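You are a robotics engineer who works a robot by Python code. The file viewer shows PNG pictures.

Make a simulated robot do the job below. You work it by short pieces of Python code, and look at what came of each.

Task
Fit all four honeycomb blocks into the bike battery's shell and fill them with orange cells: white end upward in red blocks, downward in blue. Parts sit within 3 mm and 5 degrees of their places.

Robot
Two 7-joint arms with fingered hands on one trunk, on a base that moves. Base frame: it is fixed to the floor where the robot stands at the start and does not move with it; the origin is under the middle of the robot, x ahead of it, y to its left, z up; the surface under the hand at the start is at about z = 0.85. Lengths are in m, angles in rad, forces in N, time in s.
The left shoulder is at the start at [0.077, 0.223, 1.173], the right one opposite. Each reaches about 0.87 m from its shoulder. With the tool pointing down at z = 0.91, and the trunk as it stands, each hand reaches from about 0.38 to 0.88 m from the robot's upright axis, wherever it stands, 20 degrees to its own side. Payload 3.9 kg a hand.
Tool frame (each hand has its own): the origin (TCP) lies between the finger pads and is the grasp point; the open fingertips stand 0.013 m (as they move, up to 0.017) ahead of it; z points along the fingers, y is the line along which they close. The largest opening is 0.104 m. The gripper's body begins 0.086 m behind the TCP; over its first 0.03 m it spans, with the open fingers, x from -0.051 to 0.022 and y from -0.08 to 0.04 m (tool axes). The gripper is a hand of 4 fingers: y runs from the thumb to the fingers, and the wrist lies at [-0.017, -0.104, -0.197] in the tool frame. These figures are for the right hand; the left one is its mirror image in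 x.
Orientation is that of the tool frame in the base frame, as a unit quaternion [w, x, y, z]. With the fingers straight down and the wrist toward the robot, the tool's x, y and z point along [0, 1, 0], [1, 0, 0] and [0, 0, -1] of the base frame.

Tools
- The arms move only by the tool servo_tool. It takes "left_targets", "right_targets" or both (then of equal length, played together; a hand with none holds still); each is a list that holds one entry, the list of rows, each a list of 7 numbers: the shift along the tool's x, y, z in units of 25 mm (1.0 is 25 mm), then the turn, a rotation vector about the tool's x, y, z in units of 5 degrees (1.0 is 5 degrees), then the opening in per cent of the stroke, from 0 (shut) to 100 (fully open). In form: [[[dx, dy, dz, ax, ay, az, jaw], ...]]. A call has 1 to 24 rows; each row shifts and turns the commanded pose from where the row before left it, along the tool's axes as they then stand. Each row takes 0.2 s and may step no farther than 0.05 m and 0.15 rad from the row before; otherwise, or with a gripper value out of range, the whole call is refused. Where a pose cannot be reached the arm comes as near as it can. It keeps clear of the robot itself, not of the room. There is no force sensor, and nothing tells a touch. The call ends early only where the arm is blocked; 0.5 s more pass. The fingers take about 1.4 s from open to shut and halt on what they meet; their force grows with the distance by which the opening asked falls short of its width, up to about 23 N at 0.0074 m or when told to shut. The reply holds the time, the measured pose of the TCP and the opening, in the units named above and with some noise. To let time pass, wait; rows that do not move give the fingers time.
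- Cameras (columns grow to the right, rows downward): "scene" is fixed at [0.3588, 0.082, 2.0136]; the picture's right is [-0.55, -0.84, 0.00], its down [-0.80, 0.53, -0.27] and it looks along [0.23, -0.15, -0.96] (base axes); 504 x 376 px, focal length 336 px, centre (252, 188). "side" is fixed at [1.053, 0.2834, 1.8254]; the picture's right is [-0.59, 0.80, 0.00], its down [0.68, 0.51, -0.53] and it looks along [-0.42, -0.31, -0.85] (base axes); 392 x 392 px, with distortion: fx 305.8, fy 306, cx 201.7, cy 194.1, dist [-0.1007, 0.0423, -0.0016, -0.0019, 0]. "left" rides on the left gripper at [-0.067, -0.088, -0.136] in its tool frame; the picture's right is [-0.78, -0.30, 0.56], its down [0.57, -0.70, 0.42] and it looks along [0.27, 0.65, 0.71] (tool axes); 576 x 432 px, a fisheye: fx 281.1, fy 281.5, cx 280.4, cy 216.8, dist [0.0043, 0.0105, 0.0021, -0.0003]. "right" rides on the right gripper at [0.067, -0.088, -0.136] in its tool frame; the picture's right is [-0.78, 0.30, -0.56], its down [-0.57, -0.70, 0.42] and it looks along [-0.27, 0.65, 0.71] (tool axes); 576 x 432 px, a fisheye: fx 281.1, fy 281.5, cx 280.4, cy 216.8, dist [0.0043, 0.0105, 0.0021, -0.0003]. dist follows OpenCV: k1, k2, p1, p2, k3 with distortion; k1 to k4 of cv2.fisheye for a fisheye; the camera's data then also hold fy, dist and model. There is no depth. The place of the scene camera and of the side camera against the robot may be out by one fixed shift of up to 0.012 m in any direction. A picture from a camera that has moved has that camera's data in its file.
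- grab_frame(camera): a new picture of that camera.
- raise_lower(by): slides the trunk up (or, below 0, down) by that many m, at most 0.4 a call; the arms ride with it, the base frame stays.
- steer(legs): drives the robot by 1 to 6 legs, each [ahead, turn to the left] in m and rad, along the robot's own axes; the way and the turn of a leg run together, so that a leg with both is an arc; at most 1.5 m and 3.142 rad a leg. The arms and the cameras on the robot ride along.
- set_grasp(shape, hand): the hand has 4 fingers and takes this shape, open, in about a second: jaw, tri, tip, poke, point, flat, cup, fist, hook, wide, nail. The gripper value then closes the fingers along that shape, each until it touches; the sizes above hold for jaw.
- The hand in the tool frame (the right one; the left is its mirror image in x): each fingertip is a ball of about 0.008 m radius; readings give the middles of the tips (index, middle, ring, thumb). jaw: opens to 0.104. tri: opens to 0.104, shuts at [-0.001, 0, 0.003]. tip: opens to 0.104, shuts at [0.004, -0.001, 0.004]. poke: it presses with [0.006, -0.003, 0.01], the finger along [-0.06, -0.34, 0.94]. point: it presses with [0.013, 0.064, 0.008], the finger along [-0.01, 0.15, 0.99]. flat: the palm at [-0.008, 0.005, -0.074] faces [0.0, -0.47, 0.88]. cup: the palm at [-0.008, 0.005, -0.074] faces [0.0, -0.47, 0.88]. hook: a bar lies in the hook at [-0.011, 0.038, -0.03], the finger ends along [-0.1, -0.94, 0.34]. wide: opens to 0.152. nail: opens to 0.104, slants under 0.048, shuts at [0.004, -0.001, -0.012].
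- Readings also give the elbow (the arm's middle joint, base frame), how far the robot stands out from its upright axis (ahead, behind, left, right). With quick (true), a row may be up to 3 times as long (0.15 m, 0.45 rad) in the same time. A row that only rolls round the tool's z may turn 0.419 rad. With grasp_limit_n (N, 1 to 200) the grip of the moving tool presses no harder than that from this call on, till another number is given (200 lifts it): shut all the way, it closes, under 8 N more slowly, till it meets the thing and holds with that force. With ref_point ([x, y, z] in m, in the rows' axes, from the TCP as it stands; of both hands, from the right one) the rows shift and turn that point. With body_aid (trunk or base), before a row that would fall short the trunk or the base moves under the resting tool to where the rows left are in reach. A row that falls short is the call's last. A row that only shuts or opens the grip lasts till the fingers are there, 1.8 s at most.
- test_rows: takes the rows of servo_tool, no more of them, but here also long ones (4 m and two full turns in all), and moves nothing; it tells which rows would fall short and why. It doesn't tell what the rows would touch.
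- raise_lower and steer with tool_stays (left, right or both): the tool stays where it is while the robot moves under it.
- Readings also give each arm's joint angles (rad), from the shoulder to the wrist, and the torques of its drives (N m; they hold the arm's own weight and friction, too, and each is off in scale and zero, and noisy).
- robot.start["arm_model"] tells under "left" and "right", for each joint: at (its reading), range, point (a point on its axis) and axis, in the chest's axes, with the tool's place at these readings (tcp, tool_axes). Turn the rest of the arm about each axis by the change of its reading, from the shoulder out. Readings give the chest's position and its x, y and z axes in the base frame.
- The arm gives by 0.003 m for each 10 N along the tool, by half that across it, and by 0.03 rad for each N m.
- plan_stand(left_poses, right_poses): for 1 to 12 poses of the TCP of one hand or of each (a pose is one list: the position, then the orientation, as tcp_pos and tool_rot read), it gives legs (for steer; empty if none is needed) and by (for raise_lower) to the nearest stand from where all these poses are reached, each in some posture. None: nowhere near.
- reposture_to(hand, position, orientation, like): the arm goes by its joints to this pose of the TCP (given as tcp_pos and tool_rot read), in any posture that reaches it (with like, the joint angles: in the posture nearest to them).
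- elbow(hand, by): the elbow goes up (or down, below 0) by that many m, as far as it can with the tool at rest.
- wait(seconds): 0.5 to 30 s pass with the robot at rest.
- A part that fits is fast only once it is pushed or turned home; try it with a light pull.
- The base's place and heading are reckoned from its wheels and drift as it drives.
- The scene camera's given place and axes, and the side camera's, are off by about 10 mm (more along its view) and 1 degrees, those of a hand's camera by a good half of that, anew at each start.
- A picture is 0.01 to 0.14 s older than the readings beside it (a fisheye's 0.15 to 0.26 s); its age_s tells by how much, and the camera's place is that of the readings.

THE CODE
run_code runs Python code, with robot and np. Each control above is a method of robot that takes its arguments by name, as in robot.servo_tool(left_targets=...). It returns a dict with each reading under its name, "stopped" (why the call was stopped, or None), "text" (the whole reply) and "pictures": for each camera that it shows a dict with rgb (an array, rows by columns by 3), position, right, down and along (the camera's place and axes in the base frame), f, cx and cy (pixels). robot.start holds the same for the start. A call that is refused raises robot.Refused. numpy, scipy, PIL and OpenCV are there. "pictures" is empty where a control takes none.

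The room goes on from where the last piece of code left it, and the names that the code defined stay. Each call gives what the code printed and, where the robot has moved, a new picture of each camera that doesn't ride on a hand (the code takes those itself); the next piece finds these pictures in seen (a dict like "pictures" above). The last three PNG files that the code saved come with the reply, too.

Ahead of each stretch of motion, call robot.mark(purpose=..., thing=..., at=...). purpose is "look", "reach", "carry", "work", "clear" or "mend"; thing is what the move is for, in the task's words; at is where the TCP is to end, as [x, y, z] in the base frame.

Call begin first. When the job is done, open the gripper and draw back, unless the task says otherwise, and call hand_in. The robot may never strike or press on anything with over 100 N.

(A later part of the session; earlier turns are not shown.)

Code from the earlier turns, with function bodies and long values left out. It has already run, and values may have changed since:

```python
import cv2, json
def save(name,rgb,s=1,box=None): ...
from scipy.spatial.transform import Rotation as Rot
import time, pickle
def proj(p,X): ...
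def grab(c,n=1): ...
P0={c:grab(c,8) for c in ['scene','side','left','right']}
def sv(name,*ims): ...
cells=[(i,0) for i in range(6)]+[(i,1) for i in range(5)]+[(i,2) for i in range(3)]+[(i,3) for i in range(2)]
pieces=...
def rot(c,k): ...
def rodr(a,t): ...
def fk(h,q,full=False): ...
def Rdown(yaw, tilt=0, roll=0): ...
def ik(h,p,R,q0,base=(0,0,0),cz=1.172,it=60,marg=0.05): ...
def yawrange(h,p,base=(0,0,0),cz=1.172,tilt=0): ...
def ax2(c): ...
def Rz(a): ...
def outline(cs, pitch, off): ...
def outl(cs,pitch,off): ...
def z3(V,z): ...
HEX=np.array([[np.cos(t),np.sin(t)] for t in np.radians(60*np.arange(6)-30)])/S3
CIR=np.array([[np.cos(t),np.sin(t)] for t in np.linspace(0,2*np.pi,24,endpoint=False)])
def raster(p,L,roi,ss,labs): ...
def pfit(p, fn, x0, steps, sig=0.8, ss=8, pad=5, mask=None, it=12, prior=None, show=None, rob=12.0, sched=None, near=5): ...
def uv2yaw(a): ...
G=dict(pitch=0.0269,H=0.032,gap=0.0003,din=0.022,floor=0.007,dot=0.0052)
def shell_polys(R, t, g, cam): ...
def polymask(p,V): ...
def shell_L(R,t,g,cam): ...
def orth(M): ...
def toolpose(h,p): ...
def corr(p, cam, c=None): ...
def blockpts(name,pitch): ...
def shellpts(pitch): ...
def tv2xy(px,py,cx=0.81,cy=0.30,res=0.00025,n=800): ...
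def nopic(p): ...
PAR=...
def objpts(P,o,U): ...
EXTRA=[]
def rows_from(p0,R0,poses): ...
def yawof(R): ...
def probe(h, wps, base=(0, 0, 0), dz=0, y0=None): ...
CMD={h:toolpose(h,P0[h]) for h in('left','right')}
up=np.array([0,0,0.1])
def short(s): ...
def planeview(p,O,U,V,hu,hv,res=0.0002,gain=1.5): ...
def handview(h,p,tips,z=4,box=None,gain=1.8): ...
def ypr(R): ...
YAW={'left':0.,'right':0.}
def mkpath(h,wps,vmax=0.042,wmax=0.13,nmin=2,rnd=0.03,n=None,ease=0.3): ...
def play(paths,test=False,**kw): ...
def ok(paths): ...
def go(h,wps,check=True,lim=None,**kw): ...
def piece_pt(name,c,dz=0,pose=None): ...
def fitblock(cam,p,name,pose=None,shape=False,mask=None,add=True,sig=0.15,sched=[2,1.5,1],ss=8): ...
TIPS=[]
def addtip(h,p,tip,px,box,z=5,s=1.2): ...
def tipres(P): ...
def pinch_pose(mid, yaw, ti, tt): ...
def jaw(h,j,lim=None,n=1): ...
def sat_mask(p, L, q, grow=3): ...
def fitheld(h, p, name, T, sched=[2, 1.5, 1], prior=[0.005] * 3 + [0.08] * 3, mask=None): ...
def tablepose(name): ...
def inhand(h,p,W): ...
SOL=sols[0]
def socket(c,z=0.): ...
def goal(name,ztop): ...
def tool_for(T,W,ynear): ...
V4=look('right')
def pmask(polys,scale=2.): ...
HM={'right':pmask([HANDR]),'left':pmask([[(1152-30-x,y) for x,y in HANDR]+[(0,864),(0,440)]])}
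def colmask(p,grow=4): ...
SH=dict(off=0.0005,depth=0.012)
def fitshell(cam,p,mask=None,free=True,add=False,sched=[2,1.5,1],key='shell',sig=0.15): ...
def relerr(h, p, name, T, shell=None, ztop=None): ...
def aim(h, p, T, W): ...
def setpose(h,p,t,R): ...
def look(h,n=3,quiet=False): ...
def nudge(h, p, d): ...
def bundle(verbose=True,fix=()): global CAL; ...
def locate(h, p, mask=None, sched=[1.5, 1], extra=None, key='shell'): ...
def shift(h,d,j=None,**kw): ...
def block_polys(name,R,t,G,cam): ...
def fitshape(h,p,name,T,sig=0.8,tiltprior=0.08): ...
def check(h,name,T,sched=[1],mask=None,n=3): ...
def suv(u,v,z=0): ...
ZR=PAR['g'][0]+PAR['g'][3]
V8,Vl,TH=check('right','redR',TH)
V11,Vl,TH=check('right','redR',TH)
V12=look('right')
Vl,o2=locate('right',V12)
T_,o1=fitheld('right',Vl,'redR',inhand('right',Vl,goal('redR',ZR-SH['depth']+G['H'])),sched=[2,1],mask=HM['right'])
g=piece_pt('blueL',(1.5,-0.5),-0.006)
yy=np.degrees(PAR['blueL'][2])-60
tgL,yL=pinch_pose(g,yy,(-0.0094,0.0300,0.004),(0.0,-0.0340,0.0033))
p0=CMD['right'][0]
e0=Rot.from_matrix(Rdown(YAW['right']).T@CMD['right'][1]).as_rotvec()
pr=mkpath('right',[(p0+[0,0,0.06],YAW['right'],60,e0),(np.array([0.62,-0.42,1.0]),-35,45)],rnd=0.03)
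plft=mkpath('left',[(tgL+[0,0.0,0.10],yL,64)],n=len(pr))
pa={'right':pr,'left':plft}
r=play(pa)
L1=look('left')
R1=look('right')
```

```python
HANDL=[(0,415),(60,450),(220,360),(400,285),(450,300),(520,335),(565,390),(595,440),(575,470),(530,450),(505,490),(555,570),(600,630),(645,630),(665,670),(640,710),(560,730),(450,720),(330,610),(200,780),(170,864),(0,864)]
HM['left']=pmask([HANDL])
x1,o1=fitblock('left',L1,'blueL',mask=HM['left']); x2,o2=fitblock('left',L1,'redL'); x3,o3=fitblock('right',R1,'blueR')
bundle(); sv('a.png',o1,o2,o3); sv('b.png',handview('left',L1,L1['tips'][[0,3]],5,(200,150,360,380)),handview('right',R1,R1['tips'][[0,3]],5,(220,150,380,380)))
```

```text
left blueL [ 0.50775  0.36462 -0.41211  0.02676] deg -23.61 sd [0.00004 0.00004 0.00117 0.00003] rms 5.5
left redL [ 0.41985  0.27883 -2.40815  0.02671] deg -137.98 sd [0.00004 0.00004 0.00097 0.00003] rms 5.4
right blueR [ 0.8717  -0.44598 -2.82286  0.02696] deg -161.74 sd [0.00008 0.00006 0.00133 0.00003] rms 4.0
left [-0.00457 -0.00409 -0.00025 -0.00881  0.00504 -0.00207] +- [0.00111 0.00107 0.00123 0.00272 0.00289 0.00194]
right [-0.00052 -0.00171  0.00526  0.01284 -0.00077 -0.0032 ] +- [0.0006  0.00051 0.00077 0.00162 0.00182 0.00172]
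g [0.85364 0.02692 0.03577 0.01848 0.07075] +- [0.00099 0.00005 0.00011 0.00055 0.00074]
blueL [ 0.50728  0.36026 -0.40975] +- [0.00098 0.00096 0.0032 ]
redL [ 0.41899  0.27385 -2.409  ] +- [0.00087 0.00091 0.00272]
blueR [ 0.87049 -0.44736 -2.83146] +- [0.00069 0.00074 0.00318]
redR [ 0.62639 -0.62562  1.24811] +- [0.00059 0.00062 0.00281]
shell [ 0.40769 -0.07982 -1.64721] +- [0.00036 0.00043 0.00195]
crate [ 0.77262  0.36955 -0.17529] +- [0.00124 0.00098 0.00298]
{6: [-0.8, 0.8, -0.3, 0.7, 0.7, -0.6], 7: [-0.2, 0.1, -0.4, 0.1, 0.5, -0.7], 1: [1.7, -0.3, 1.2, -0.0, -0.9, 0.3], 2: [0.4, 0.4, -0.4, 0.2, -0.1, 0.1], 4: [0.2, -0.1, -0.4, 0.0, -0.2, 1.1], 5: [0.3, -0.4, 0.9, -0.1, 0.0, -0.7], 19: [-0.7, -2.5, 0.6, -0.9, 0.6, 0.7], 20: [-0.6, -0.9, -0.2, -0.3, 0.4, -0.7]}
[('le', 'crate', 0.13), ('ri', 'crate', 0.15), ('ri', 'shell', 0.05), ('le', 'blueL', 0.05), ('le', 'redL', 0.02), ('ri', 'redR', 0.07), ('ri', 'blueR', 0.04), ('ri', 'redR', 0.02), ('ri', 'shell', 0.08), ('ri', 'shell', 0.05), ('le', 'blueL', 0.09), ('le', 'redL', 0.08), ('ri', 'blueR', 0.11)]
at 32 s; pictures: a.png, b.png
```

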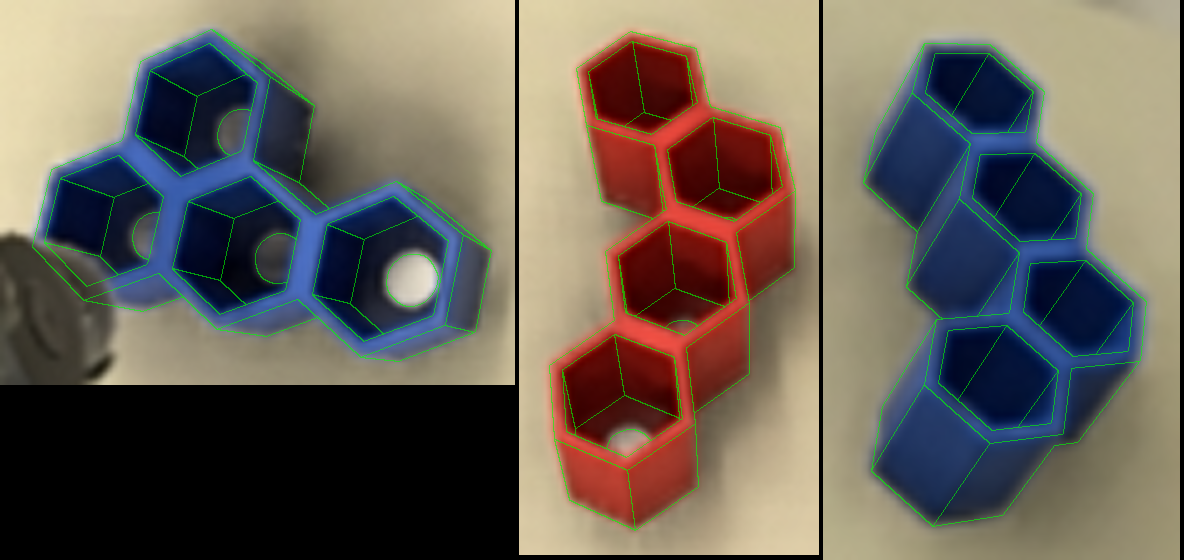

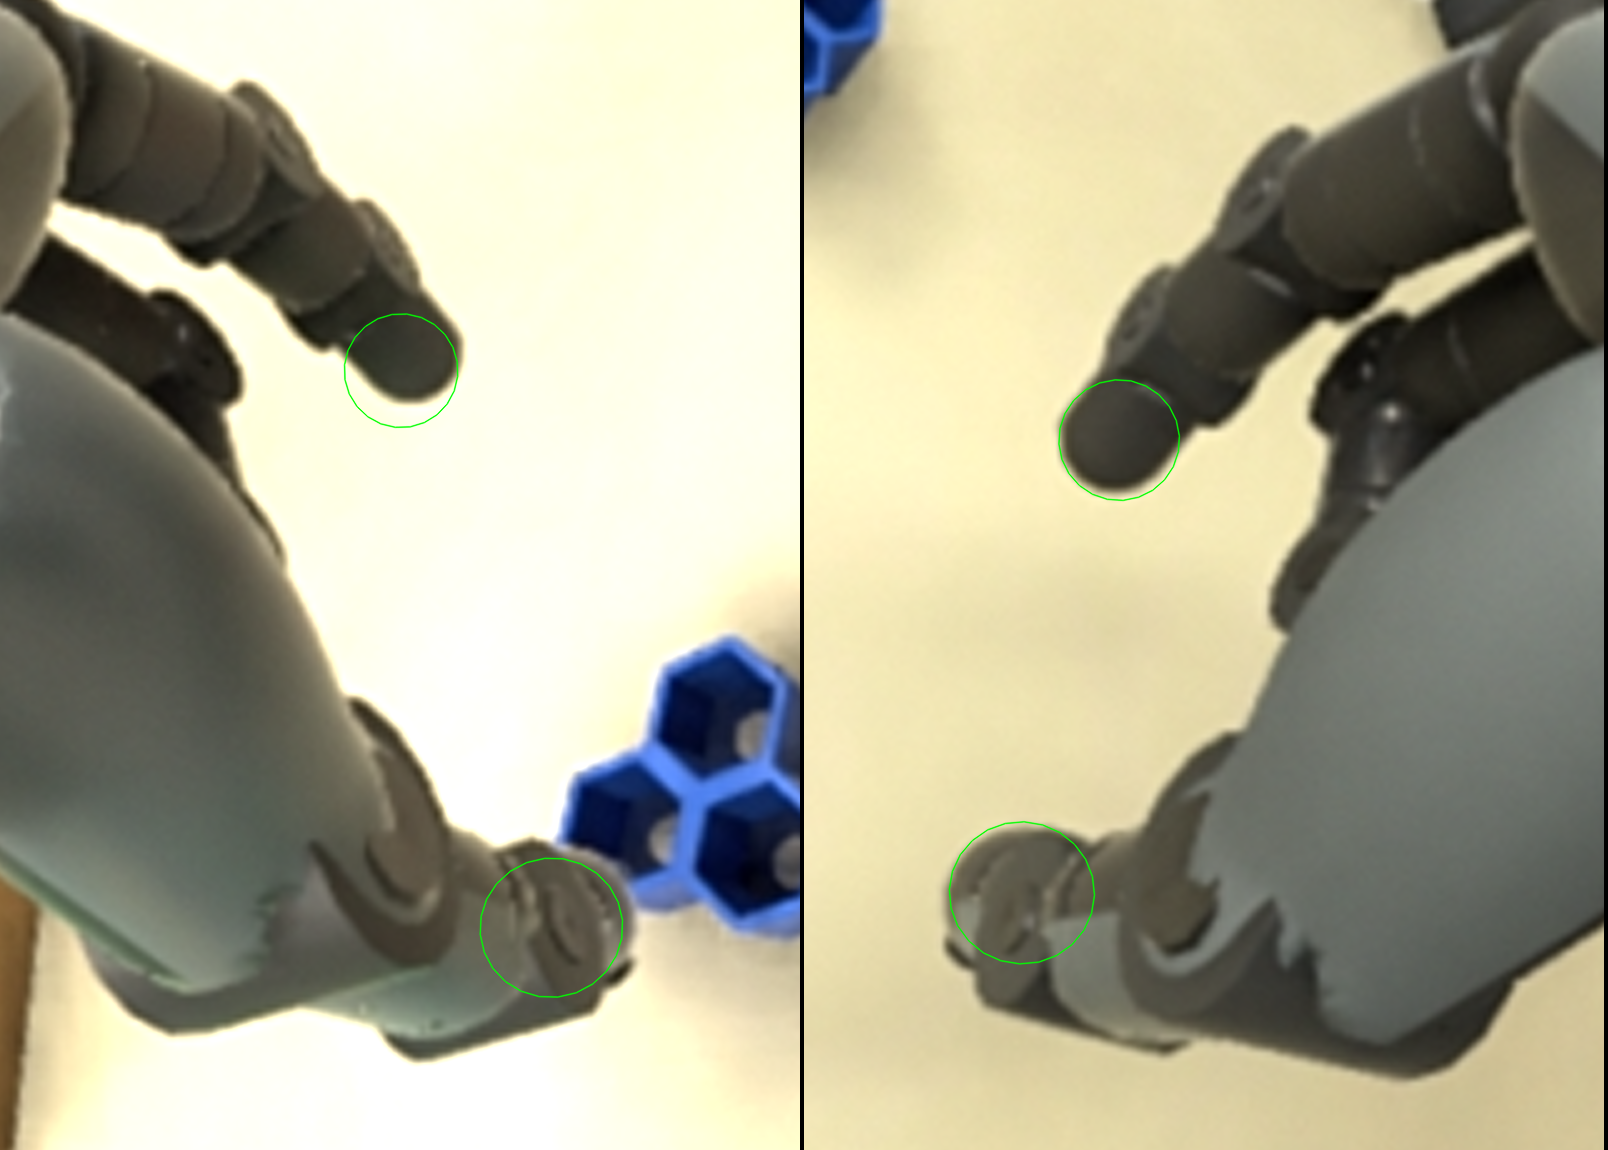

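```python
TIPS[:]=[t_ for t_ in TIPS if not (t_[3][1]<225 and t_[4]==2)]
addtip('left',L1,L1['tips'][0],(410,348),(200,150),s=1.0); addtip('left',L1,L1['tips'][3],(565,915),(200,150),s=1.5)
addtip('right',R1,R1['tips'][0],(1116-804,437),(220,150),s=1.0); addtip('right',R1,R1['tips'][3],(1018-804,897),(220,150),s=1.5)
bundle(); print(tipres(PAR))
x1,o1=fitblock('left',L1,'blueL',mask=HM['left'],add=False); x2,o2=fitblock('left',L1,'redL',add=False)
```

```text
left [-0.00577 -0.00129  0.00097 -0.00268  0.00429  0.00088] +- [0.00072 0.00087 0.00096 0.00252 0.00257 0.00173]
right [-0.00033 -0.00174  0.00655  0.00925 -0.00069  0.00195] +- [0.0005  0.00046 0.0007  0.0016  0.00179 0.00156]
g [0.85184 0.02698 0.03593 0.01847 0.07173] +- [0.00083 0.00005 0.00011 0.00052 0.00069]
blueL [ 0.51041  0.36262 -0.41617] +- [0.00067 0.00064 0.00289]
redL [ 0.42131  0.27633 -2.41367] +- [0.00064 0.0006  0.00252]
blueR [ 0.87068 -0.44895 -2.83368] +- [0.00057 0.00069 0.00301]
redR [ 0.62523 -0.6266   1.24287] +- [0.00051 0.00058 0.00269]
shell [ 0.40798 -0.07847 -1.65386] +- [0.00035 0.00038 0.00175]
crate [ 0.77703  0.37061 -0.18198] +- [0.00088 0.00075 0.0028 ]
{6: [0.2, 0.2, -0.1, 0.9, 0.2, -0.5], 7: [-0.2, 0.6, -0.0, 2.3, 1.1, -0.6], 1: [0.7, -0.5, 0.6, -1.0, -1.3, 2.3], 2: [-0.2, 0.5, -0.4, 0.6, 0.4, 0.5], 4: [0.1, 0.1, -0.8, 0.7, -0.2, 1.3], 5: [0.2, -0.2, 0.5, 0.4, 0.1, -1.9], 19: [-0.4, -0.4, 0.4, -0.9, 1.1, 0.3], 20: [-0.5, -0.3, -0.2, -0.5, 1.2, -1.6]}
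[('le', 'crate', 0.12), ('ri', 'crate', 0.11), ('ri', 'shell', 0.05), ('le', 'blueL', 0.04), ('le', 'redL', 0.02), ('ri', 'redR', 0.05), ('ri', 'blueR', 0.05), ('ri', 'redR', 0.03), ('ri', 'shell', 0.04), ('ri', 'shell', 0.04), ('le', 'blueL', 0.02), ('le', 'redL', 0.05), ('ri', 'blueR', 0.05)]
[-0.63403 -0.79868  0.84549  0.53488  0.07448  2.20137  0.18893  0.25321  0.32958 -0.34595  0.49299 -0.6428 ]
left blueL [ 0.51091  0.36328 -0.41725  0.02695] deg -23.91 sd [0.00004 0.00004 0.00123 0.00003] rms 5.5
left redL [ 0.42203  0.27738 -2.41334  0.02695] deg -138.27 sd [0.00004 0.00004 0.00102 0.00003] rms 5.3
at 32 s; pictures: none, as the robot has not moved
```

```python
EXTRA[:]=[tipres,lambda P:(P['g'][1:3]-[0.027,0.036])/0.00002]; bundle(verbose=False); print(PAR['g'],PAR['shell'],PAR['blueL'])
G.update(H=0.0272,din=0.0220,pitch=0.027); ZR=PAR['g'][0]+PAR['g'][3]; SH['depth']=0.0145
g=piece_pt('blueL',(1.5,-0.5),-0.0055); yy=np.degrees(PAR['blueL'][2])-60
tgL,yL=pinch_pose(g,yy,(-0.0092,0.0310,0.004),(-0.0008,-0.0340,0.0031)); print(tgL,yL)
print(short(probe('left',[(tgL,yL),(tgL+up,yL),(socket((0.5,2),0.97),yL-11),(socket((0.5,2),0.883),yL-11)])))
r=go('left',[(tgL+[0,0,0.03],yL,62),(tgL,yL,62)],vmax=0.025,rnd=0.01)
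r=jaw('left',0,lim=12); L2=look('left')
TB,ov=fitheld('left',L2,'blueL',inhand('left',L2,tablepose('blueL')),mask=HM['left']); print(tablepose('blueL')[0])
sv('a.png',ov,handview('left',L2,L2['tips'][[0,3]],4,(200,170,400,380),gain=1.3))
```

```text
[0.85173 0.027   0.036   0.01846 0.07178] [ 0.40796 -0.07842 -1.65402] [ 0.51044  0.36281 -0.41619]
[0.54179 0.33818 0.87698] -76.48253119394869
every row is in reach
left cmd [0.5418 0.3382 0.877 ] meas-cmd mm [-1.1 -1.1 -0.2] read-cmd [ 0.1 -2.1 -2.1] deg [ 0.02 -0.19  0.09] w 0.0476 tips [[-0.0089, 0.0292, 0.0043], [0.0008, -0.0342, 0.0028]]
blueL in hand [-0.02284 -0.0326  -0.00318] world [0.51196 0.36454 0.88017] yaw -25.74 z axis(deg) [1.39 1.41] sd [0.00007 0.00012 0.00019 0.0028  0.00385 0.00125] rms 4.4
[0.51044 0.36281 0.87893]
at 35 s; pictures: scene, side, a.png
```

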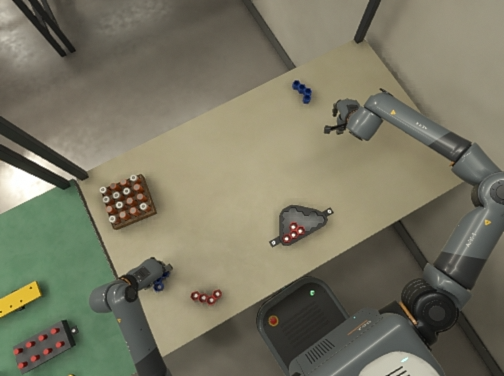

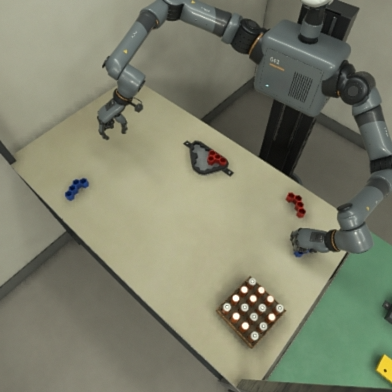

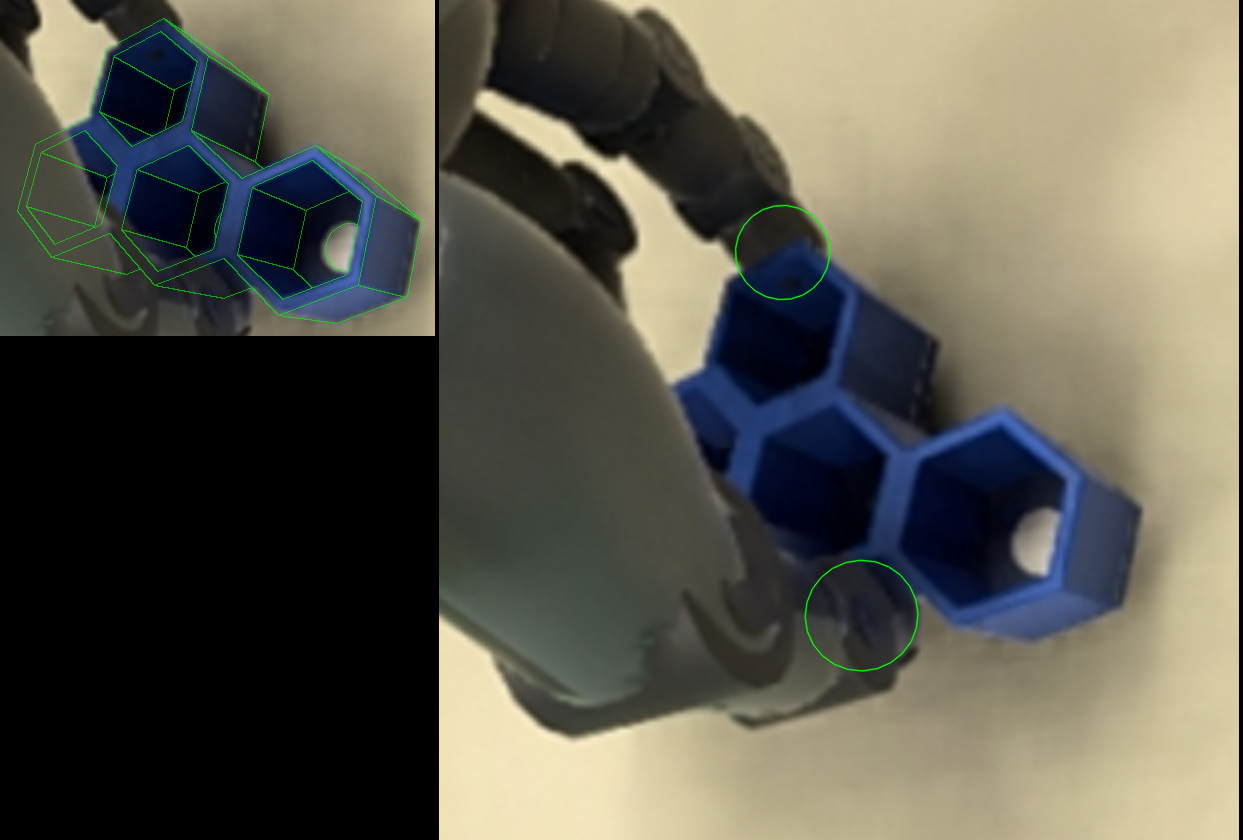

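```python
ZT=ZR-SH['depth']+G['H']; print('seated top',ZT)
W=goal('blueL',ZT+0.008+G['H']); W=(W[0]+suv(-0.75,1.3),W[1]); t,y,e=tool_for(TB,W,YAW['left']); print(t,y,np.degrees(e))
robot.mark(purpose='carry',thing='blue honeycomb block into the shell',at=[float(t[0]),float(t[1]),0.882])
p0=CMD['left'][0]
r=go('left',[(p0+[0,0,0.07],YAW['left'],0),(t+[0,0,0.035],y,0,e*0.5),(t,y,0,e*0.5)],rnd=0.035); print(r['left_joint angles'],r['left_elbow'])
L3=look('left'); save('a.png',np.clip(L3['rgb']*1.3,0,255),2)
```

```text
seated top 0.8828901126733721
[ 0.4569  -0.12383  0.91498] -85.5053088090212 [1.04835 1.67977 0.01537]
[0.794, 0.356, -0.853, 1.923, 1.016, -1.365, -0.154] [0.307, 0.2692, 0.9945]
left cmd [ 0.4569 -0.1238  0.915 ] meas-cmd mm [-0.2  1.3  2.4] read-cmd [1.  1.2 1.7] deg [ 0.13 -0.02 -0.13] w 0.0476 tips [[-0.0089, 0.0292, 0.0043], [0.0004, -0.0337, 0.0032]]
at 39 s; pictures: scene, side, a.png
```

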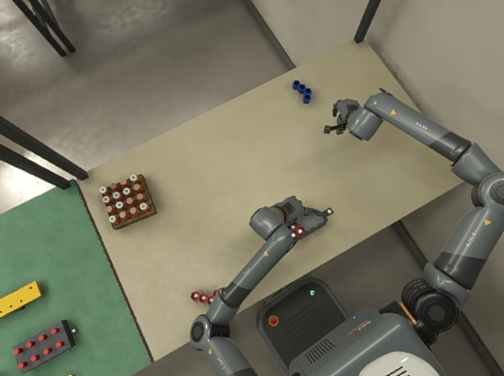

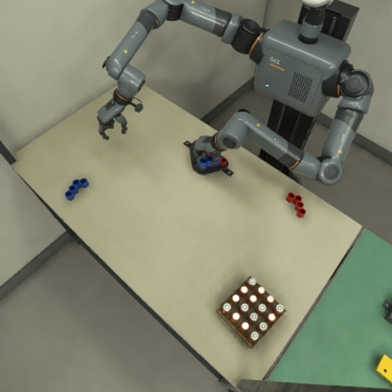

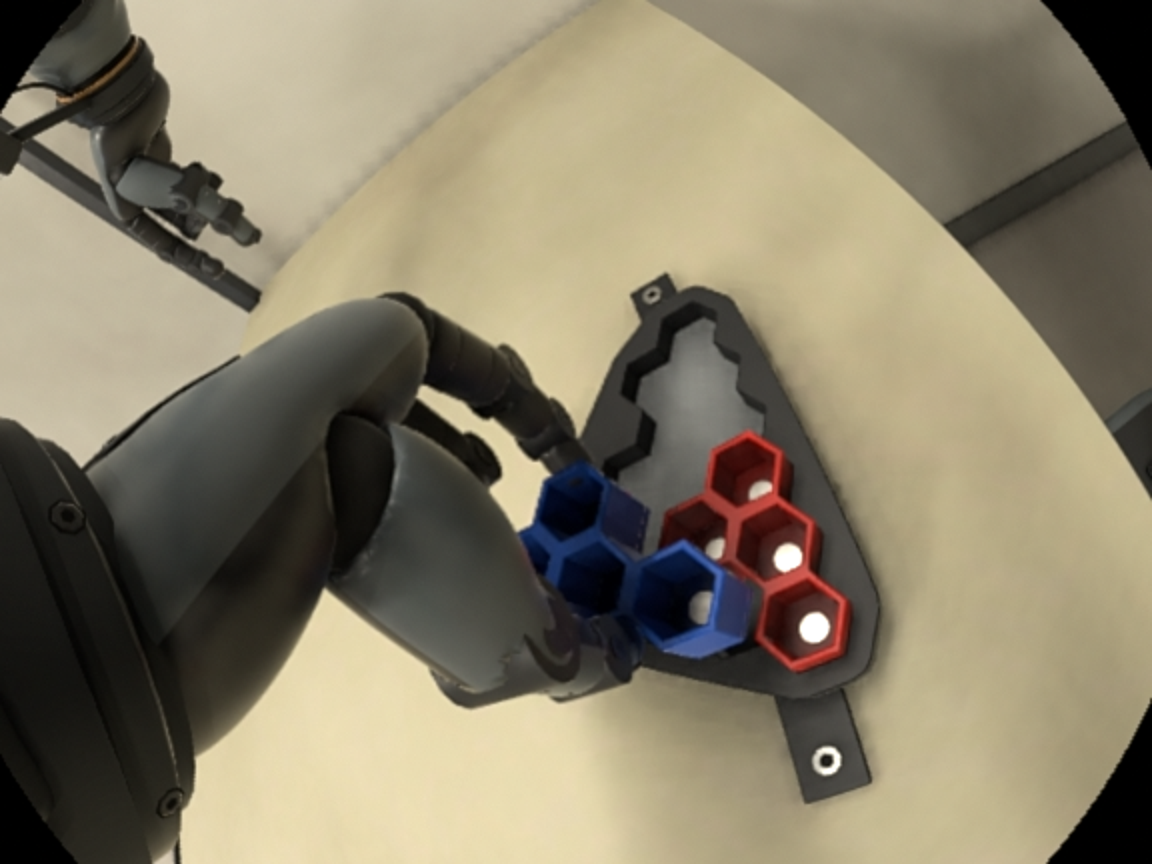

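```python
src7=r'''
from scipy.spatial import ConvexHull
SH.setdefault('w',0.008)
def prims_block(name,t,R,cam,tag=None):
    tag=tag or name; cs=pieces[name]; p=G['pitch']; H=G['H']; W=lambda V:V@R.T+t
    V,K=outl(cs,p,-G['gap']); Vn=np.roll(V,-1,0); walls=[(W(z3(V,0)),W(z3(Vn,0)),W(z3(V,-H)),W(z3(Vn,-H)),[tag+'o%d'%k for k in K])]
    faces=[]; zf=-H+G['floor']; ms=ax2(cs)*p; cen=W(np.r_[ms.mean(0),0])[2]; tops=[W(z3(V,0))]
    for i,m in enumerate(ms):
        h=m+HEX*G['din']; hn=np.roll(h,-1,0); tops.append(W(z3(h,0)))
        walls.append((W(z3(hn,0)),W(z3(h,0)),W(z3(hn,zf)),W(z3(h,zf)),[tag+'i%d'%k for k in range(6)]))
        faces.append((cen+zf,W(z3(h,zf)),tag+'floor')); faces.append((cen+zf,W(z3(m+CIR[::2]*G['dot']*1.02,zf)),tag+'dot%d'%i))
    faces.append((cen,tops,tag+'top')); return walls,faces
_hull={}
def prims_shell(x,cam,g=None):
    g=g or SH; R=Rz(x[2]); z=PAR['g'][0]+PAR['g'][3]; t=np.array([x[0],x[1],z]); W=lambda V:V@R.T+t; p=G['pitch']; hs=PAR['g'][3]
    V,K=outl(cells,p,g['off']); Vn=np.roll(V,-1,0); d=g['depth']
    walls=[(W(z3(Vn,0)),W(z3(V,0)),W(z3(Vn,-d)),W(z3(V,-d)),['sw%d'%k for k in K])]
    Vo,_=outl(cells,p,g['w'])
    if 'i' not in _hull:
        i=list(ConvexHull(outl(cells,0.027,0.008)[0]).vertices); Q=outl(cells,0.027,0.008)[0][i]
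        a=Q-np.roll(Q,1,0); b=np.roll(Q,-1,0)-Q; _hull['i']=[k for k,c in zip(i,a[:,0]*b[:,1]-a[:,1]*b[:,0]) if abs(c)>1e-9]
    Vo=Vo[_hull['i']]; Q=[]
    for a,b in zip(Vo,np.roll(Vo,-1,0)):
        n=max(1,int(np.linalg.norm(b-a)/0.012)); Q+=[a+(b-a)*k/n for k in range(n)]
    Vo=np.array(Q); Von=np.roll(Vo,-1,0); an=np.arctan2(*(Von-Vo).T[::-1])
    walls.append((W(z3(Vo,0)),W(z3(Von,0)),W(z3(Vo,-hs)),W(z3(Von,-hs)),['so%d'%(int(np.round(a/np.pi*3))%6) for a in an]))
    faces=[(z-d,W(z3(V,-d)),'sfloor'),(z,[W(z3(Vo,0)),W(z3(V,0))],'srim')]
    for u0,u1,v in ((-0.0565,-0.01,0.0165),(0.145,0.1915,0.0165)):
        faces.append((z-hs+0.002,W(z3(np.array([[u0,v-0.016],[u1,v-0.016],[u1,v+0.016],[u0,v+0.016]]),-hs+0.002)),'ign'))
    return walls,faces
def paint(prims,cam):
    Ws=[w for p in prims for w in p[0]]; Fs=sorted([f for p in prims for f in p[1]],key=lambda f:f[0])
    A,B,A0,B0=[np.vstack([w[i] for w in Ws]) for i in range(4)]; lab=np.array(sum([w[4] for w in Ws],[]))
    vis=np.einsum('ij,ij->i',np.cross(B0-A0,A-A0),cam-A)>0; A,B,A0,B0,lab=A[vis],B[vis],A0[vis],B0[vis],lab[vis]
    o=np.argsort(-np.linalg.norm(((A+B+A0+B0)/4-cam)[:,:2],axis=1)); A,B,A0,B0,lab=A[o],B[o],A0[o],B0[o],lab[o]
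    zt=(A+B)[:,2]/2; zb=(A0+B0)[:,2]/2; L=[]; lo=-1; i=0
    while i<len(Fs):
        j=i
        while j<len(Fs) and Fs[j][0]<Fs[i][0]+0.0012: j+=1
        hi=Fs[j-1][0]; s0=np.clip((lo-zb)/(zt-zb),0,1); s1=np.clip((hi-zb)/(zt-zb),0,1)
        near=np.abs(zt-hi)<0.0025; s1[near]=1; s0[np.abs(zt-lo)<0.0025]=1
        k=np.nonzero(s1-s0>1e-3)[0]
        if len(k):
            a0,a1=s0[k,None],s1[k,None]; Q=np.stack([A0[k]+(A-A0)[k]*a0,B0[k]+(B-B0)[k]*a0,B0[k]+(B-B0)[k]*a1,A0[k]+(A-A0)[k]*a1],1)
            L+=list(zip(Q,lab[k].tolist()))
        L+=[(f[1],f[2]) for f in Fs[i:j]]; lo=hi; i=j
    return L
def sfit(p,fn,x0,steps,prior,mask=None,sig=0.75,ss=5,it=10,sched=None,rob=8.,near=3,roi=None,xp=None,tol=0.08,zoom=4):
    x=np.array(x0,float); steps=np.array(steps,float); x00=x.copy() if xp is None else np.array(xp,float); Hh,Ww=p['rgb'].shape[:2]
    if roi is None:
        pc,L=fn(x); uv=proj(pc,np.vstack([np.vstack(V) if isinstance(V,list) else V for V,l in L if l!='ign']))
        roi=[max(int(uv[:,0].min())-8,0),max(int(uv[:,1].min())-8,0),min(int(uv[:,0].max())+9,Ww),min(int(uv[:,1].max())+9,Hh)]
    I0=np.asarray(p['rgb'],np.float32)[roi[1]:roi[3],roi[0]:roi[2]]; h,w=I0.shape[:2]
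    pix=(np.arange(h*ss)[:,None]//ss*w+np.arange(w*ss)[None,:]//ss).ravel(); J=None
    for k in range(it):
        ex=(sched[k] if sched is not None and k<len(sched) else 0); I=cv2.GaussianBlur(I0,(0,0),ex) if ex else I0; sg=np.hypot(sig,ex)
        pc,L=fn(x); labs={'bg':0}; lab=raster(pc,L,roi,ss,labs); n=len(labs)
        B=(np.bincount(pix*n+lab.ravel(),minlength=h*w*n)/ss**2).astype(np.float32).reshape(h,w,n); B=cv2.GaussianBlur(B,(0,0),sg).reshape(h,w,n)
        l1=lab[ss//2::ss,ss//2::ss]; ed=(cv2.morphologyEx(l1,cv2.MORPH_GRADIENT,np.ones((3,3),np.uint8))>0).astype(np.uint8)
        W0=(cv2.distanceTransform(1-ed,cv2.DIST_L2,3)<=near-1+2*ex).astype(np.float32)
        if mask is not None: W0*=mask[roi[1]:roi[3],roi[0]:roi[2]]
        if 'ign' in labs: W0*=B[...,labs['ign']]<0.01
        sel=np.nonzero(W0.ravel()>0)[0]; Bf=B.reshape(-1,n)[sel]; If=I.reshape(-1,3)[sel]; wt=np.ones(len(sel))
        for _ in range(3):
            C=np.linalg.solve((Bf*wt[:,None]).T@Bf+0.05*np.eye(n),(Bf*wt[:,None]).T@If+0.05*If.mean(0))
            r=If-Bf@C; wt=1/(1+(r**2).mean(1)/(2.5*rob)**2)
        C=np.clip(C,0,300).astype(np.float32); M=B@C; rr=(I-M).astype(np.float32); wi=np.zeros(h*w,np.float32); wi[sel]=wt; wi=wi.reshape(h,w)
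        for i in range(n):
            b=B[...,i]; ys,xs=np.nonzero(b>0.01)
            if len(ys)<4: continue
            S_=np.s_[ys.min():ys.max()+1,xs.min():xs.max()+1]; b=b[S_]; ww=wi[S_]*b**4
            if min(b.shape)<2: continue
            M[S_]+=b[...,None]*cv2.GaussianBlur(rr[S_]*ww[...,None],(0,0),3+ex,borderType=cv2.BORDER_CONSTANT)/(cv2.GaussianBlur(ww,(0,0),3+ex,borderType=cv2.BORDER_CONSTANT)[...,None]+0.04)
        r=(I-M).reshape(-1,3)[sel]; sc=rob*(0.6+np.linalg.norm(cv2.morphologyEx(M,cv2.MORPH_GRADIENT,np.ones((3,3),np.uint8)),axis=-1).ravel()[sel]/120)
        wt=(rob/sc)**2/(1+(r**2).mean(1)/sc**2)
        def ren(xx):
            pc_,L_=fn(xx); ll=dict(labs); lb=raster(pc_,L_,roi,ss,ll); lut=np.zeros((256,3),np.uint8); lut[:]=C.mean(0)*0.85; lut[:n]=C*0.85
            im=cv2.LUT(cv2.merge([lb,lb,lb]),lut.reshape(256,1,3)); return cv2.resize(im,(w,h),interpolation=cv2.INTER_AREA).astype(np.float32)/0.85
        if J is None or k%3==0 or big:
            J=np.stack([(ren(x+d)-ren(x-d))/2 for d in np.diag(steps)],-1).reshape(h,w,-1)
        Jb=cv2.GaussianBlur(J,(0,0),sg).reshape(h*w,3,len(x))[sel].reshape(-1,len(x)).astype(float)
        w3=np.repeat(wt,3); A=(Jb*w3[:,None]).T@Jb; b=(Jb*w3[:,None]).T@r.ravel(); s2=(w3*r.ravel()**2).sum()/len(w3)
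        pr=s2*30*(steps/np.array(prior))**2; A=A+np.diag(pr); b=b+pr*(x00-x)/steps
        dx=np.linalg.solve(A,b)*1.35; m=np.abs(dx).max(); dx*=min(1,8/m); x=x+dx*steps; big=m>1.5
        if m<tol and not ex: break
    cov=np.linalg.inv(A)*s2*30*np.outer(steps,steps)
    big=cv2.resize(I0,None,fx=zoom,fy=zoom,interpolation=cv2.INTER_CUBIC); pc,L=fn(x)
    lb=raster(pc,L,roi,zoom,{'bg':0}); e=(lb!=np.roll(lb,1,0))|(lb!=np.roll(lb,1,1)); ov=np.clip(big*1.5,0,255)
    if mask is not None: e&=cv2.resize(mask[roi[1]:roi[3],roi[0]:roi[2]],None,fx=zoom,fy=zoom,interpolation=cv2.INTER_NEAREST)>0
    ov[e]=0.5*ov[e]+0.5*np.array([0,255,0])
    return x,cov,np.sqrt(s2),ov.astype(np.uint8)
PLACED={}   # name -> [du,dv,dyaw] of its middle against the nominal place
def placed_pose(name,d):
    t,R=goal(name,PAR['g'][0]+PAR['g'][3]-SH['depth']+G['H']); c=np.r_[ax2(pieces[name]).mean(0)*G['pitch'],0]; R2=Rz(d[2])@R
    return t+R@c+Rz(PAR['shell'][2])@np.array([d[0],d[1],0])-R2@c,R2
def assembly(h,p,name=None,T=None,free=(),sched=[2,1.5,1],mask=None,d0=None,tp=0.05,it=12,keep=True):
    """camera pose from shell and placed blocks, held block's pose in the hand, placed blocks' play"""
    free=list(free); nb=6 if name else 0
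    c=np.r_[ax2(pieces[name]).mean(0)*G['pitch'],-0.005] if name else None
    def held(x):
        Rb=Rot.from_rotvec(x[9:12]).as_matrix()@T[1]; return T[0]+T[1]@c+x[6:9]-Rb@c,Rb
    def fn(x):
        pn=nudge(h,p,x[:6]); q=corr(pn,h); cam=q['position']; pr=[prims_shell(PAR['shell'],cam)]
        for n_,d in PLACED.items():
            if n_ in free: k=6+nb+3*free.index(n_); d=x[k:k+3]
            pr.append(prims_block(n_,*placed_pose(n_,d),cam))
        if name:
            t,R=pn['tool']; tb,Rb=held(x); pr.append(prims_block(name,t+R@tb,R@Rb,cam))
        return q,paint(pr,cam)
    x0=np.r_[np.zeros(6) if d0 is None else d0,np.zeros(nb),*[PLACED[n_] for n_ in free]]; xp=x0.copy(); xp[:6]=0
    st=[2.5e-4]*3+[0.002]*3+([2.5e-4]*3+[0.008]*3 if name else [])+[2.5e-4,2.5e-4,0.008]*len(free)
    pr=[0.002]*3+[0.003]*3+([0.004]*3+[tp]*3 if name else [])+[0.0005,0.0005,0.01]*len(free)
    x,cov,rms,ov=sfit(p,fn,x0,st,pr,mask=HM[h] if mask is None else mask,sched=sched,xp=xp,it=it); sd=np.sqrt(np.diag(cov))
    pn=nudge(h,p,x[:6]); pn['d']=x[:6]; print('cam mm',(x[:3]*1e3).round(2),'deg',np.degrees(x[3:6]).round(2),'sd',(sd[:3]*1e3).round(2),'rms',round(float(rms),2))
    for i,n_ in enumerate(free):
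        d=x[6+nb+3*i:9+nb+3*i]; print(n_,'play mm',(d[:2]*1e3).round(2),'deg',np.degrees(d[2]).round(2))
        if keep: PLACED[n_]=d
    if name:
        T=held(x); t,R=pn['tool']; Rw=R@T[1]
        print(name,'in hand',(T[0]*1e3).round(1),'lean(u,v) deg',np.degrees(Rz(PAR['shell'][2]).T@Rw[:,2])[:2].round(2),'sd',(sd[6:9]*1e3).round(2),np.degrees(sd[9:12]).round(2)); relerr(h,pn,name,T)
    return pn,T,ov
'''
exec(src7)
# shell's outer width, depth, rim height from right-camera pictures
def shellshape(h,p,m):
    def fn(x):
        q=corr(nudge(h,p,x[:6]),h); return q,paint([prims_shell(PAR['shell'],q['position'],dict(off=x[6],depth=x[7],w=x[8]))],q['position'])
    x,cov,rms,ov=sfit(p,fn,[0]*6+[SH['off'],SH['depth'],SH['w']],[2.5e-4]*3+[0.002]*3+[2e-4,5e-4,3e-4],[0.002]*3+[0.003]*3+[0.01]*3,mask=m,sched=[2,1.5,1],it=14)
    print((x*1e3).round(2),rms); return ov
t0=time.time()
o1=shellshape('right',V4,HM['right']*colmask(V4)); o2=shellshape('right',V8,HM['right']*colmask(V8)); o3=shellshape('right',P0['right'],HM['right']*pmask([[(430,700),(520,700),(520,830),(430,830)]])); o4=shellshape('left',L3,HM['left']*colmask(L3))
print(time.time()-t0); sv('a.png',o1,o3); sv('b.png',o2,o4)
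```

```text
[ 0.07  1.02 -0.33 -2.74  0.73  0.69  0.18 13.94  8.21] 4.2327337
[ -2.1    0.68   0.05   1.09 -12.22   3.52   0.03  14.34   8.08] 4.1586895
[-1.45  1.5  -0.37 -0.26 -2.65  0.75 -0.03 11.78  8.23] 3.818439
[ 0.86  1.59  2.24  0.12 -2.05 -4.8   0.23 13.56  8.28] 4.0145087
15.43164348602295
at 39 s; pictures: a.png, b.png
```

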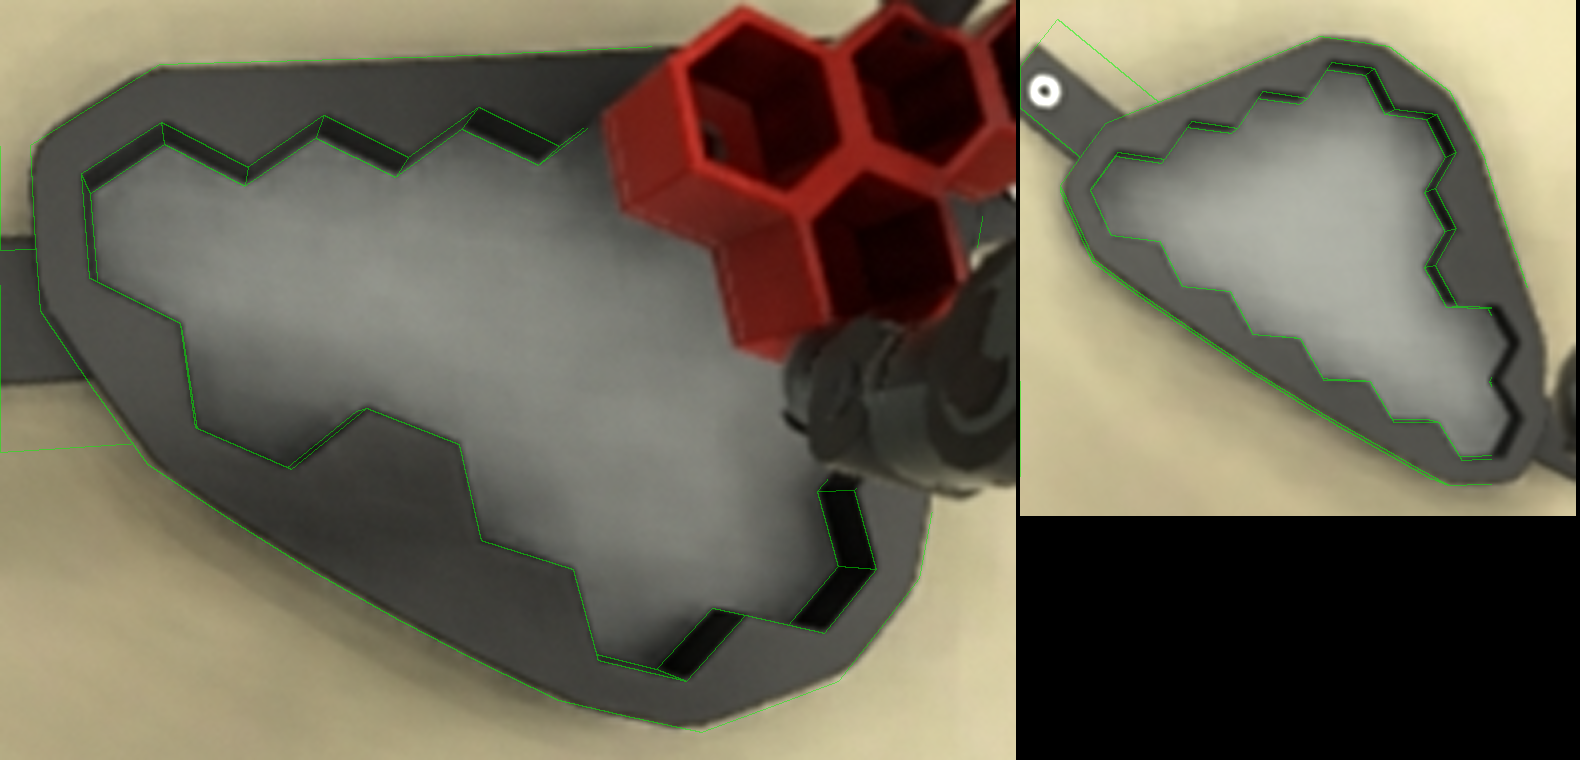

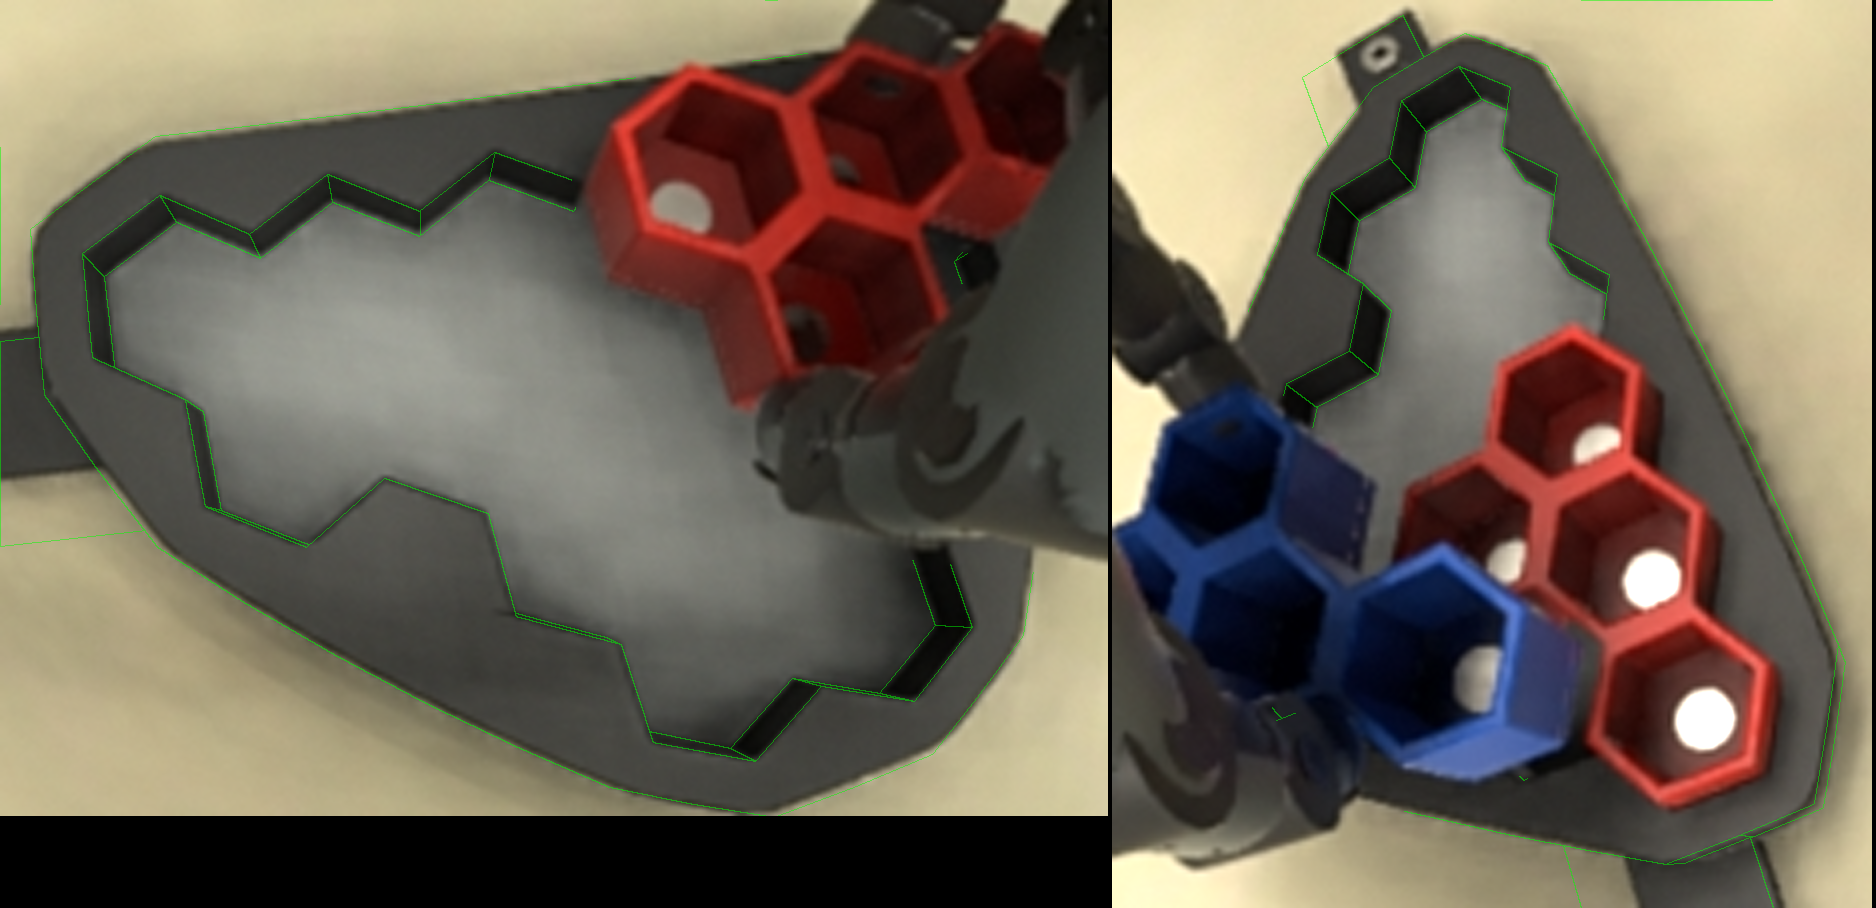

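```python
src7=src7.replace("((-0.0565,-0.01,0.0165),(0.145,0.1915,0.0165))","((-0.058,-0.01,0.0112),(0.145,0.193,0.0112))").replace("0.016]","0.0135]"); exec(src7)
SH.update(off=0.0001,depth=0.014,w=0.0082); ZT=ZR-SH['depth']+G['H']
PLACED['redR']=np.zeros(3); t0=time.time()
pn,_,o0=assembly('right',V12,free=['redR'],keep=False)
L3n,TB,ov=assembly('left',L3,'blueL',TB,free=['redR']); print(time.time()-t0); sv('a.png',ov); sv('b.png',o0)
```

```text
cam mm [-1.53  0.69  0.69] deg [-0.08 -0.68  0.13] sd [0.08 0.08 0.04] rms 3.86
redR play mm [-0.26 -0.69] deg 0.66
cam mm [0.63 0.66 1.34] deg [ 0.09 -0.31 -0.31] sd [0.09 0.09 0.07] rms 4.3
redR play mm [0.08 0.76] deg 0.04
blueL in hand [-24.  -31.9  -3. ] lean(u,v) deg [ 0.23 -0.22] sd [0.04 0.06 0.1 ] [0.09 0.12 0.06]
bottom offsets (u,v) mm [[-1.05, 1.35], [-1.56, 1.63], [-2.06, 1.92], [-1.56, 2.21]] bottom over rim mm [21.8 21.8 21.9 21.7]
16.07138991355896
at 39 s; pictures: a.png, b.png
```

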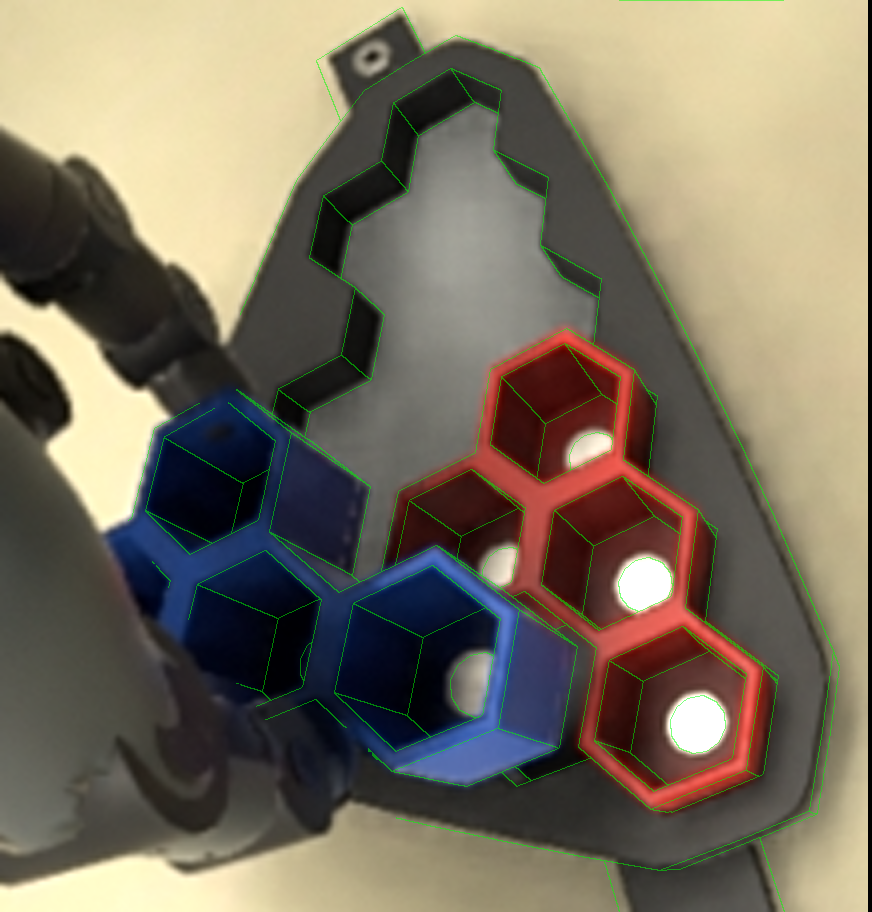

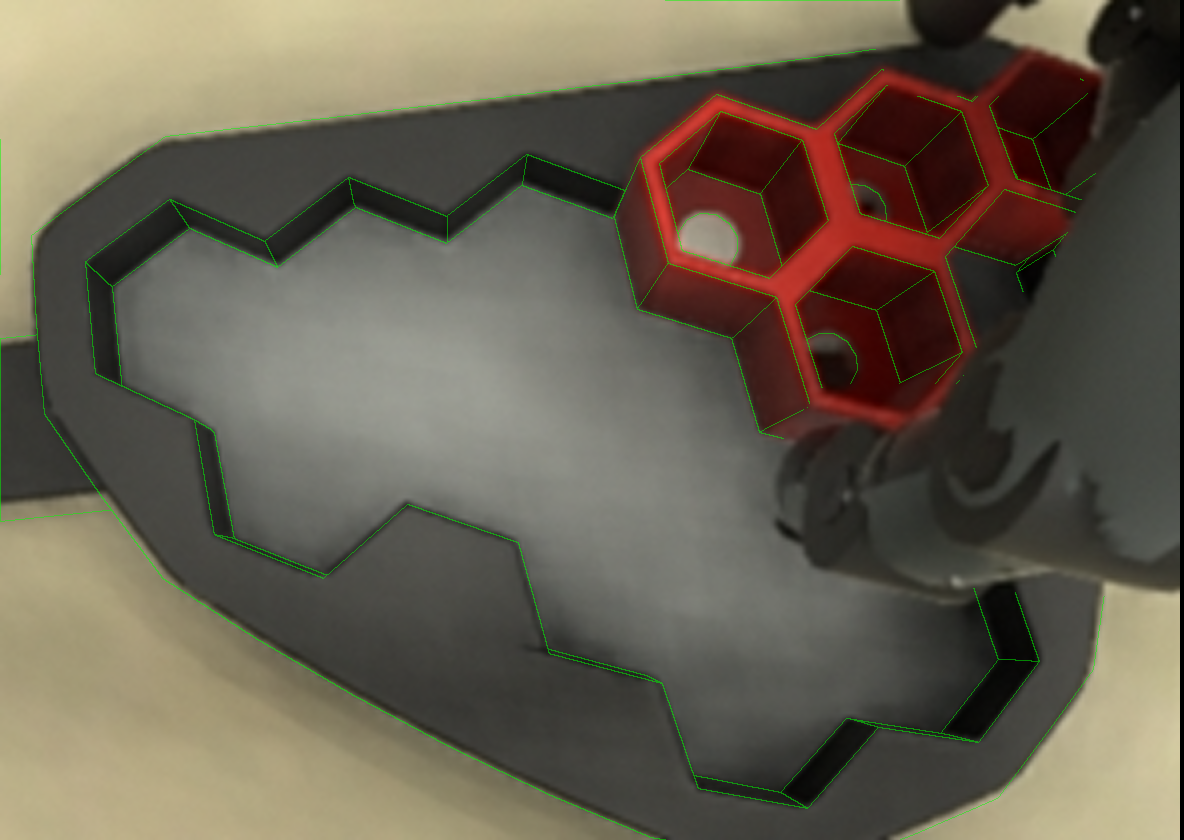

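```python
SH['seat']=0.014
def placed_pose(name,d):
    t,R=goal(name,PAR['g'][0]+PAR['g'][3]-SH['seat']+G['H']); c=np.r_[ax2(pieces[name]).mean(0)*G['pitch'],0]; R2=Rz(d[2])@R
    return t+R@c+Rz(PAR['shell'][2])@np.array([d[0],d[1],0])-R2@c,R2
for s in (0.013,0.012):
    SH['seat']=s; PLACED['redR']=np.zeros(3); print('seat',s)
    assembly('right',V12,free=['redR'],keep=False,sched=[1],d0=pn['d']); assembly('left',L3,'blueL',TB,free=['redR'],keep=False,sched=[1],d0=L3n['d'])
```

```text
seat 0.013
cam mm [-1.27  0.42  0.95] deg [ 0.05 -0.56  0.15] sd [0.07 0.08 0.04] rms 3.86
redR play mm [ 0.03 -0.51] deg 0.75
cam mm [0.28 1.02 1.94] deg [ 0.11 -0.42 -0.32] sd [0.09 0.1  0.08] rms 4.27
redR play mm [-0.47  0.58] deg 0.06
blueL in hand [-24.  -32.   -3.2] lean(u,v) deg [ 0.17 -0.16] sd [0.04 0.05 0.11] [0.1  0.11 0.06]
bottom offsets (u,v) mm [[-1.44, 1.13], [-1.92, 1.4], [-2.4, 1.67], [-1.93, 1.95]] bottom over rim mm [22.4 22.5 22.5 22.4]
seat 0.012
cam mm [-1.16  0.49  0.92] deg [ 0.03 -0.51  0.16] sd [0.07 0.08 0.04] rms 3.87
redR play mm [ 0.37 -0.22] deg 0.7
cam mm [0.73 0.76 2.56] deg [ 0.28 -0.25 -0.35] sd [0.09 0.08 0.08] rms 4.26
redR play mm [-0.76  0.56] deg 0.05
blueL in hand [-24.  -31.9  -2.9] lean(u,v) deg [ 0.44 -0.19] sd [0.04 0.05 0.1 ] [0.1  0.11 0.07]
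bottom offsets (u,v) mm [[-1.53, 1.37], [-2.0, 1.63], [-2.48, 1.9], [-2.01, 2.18]] bottom over rim mm [22.8 22.8 22.8 22.6]
at 39 s; pictures: none, as the robot has not moved
```

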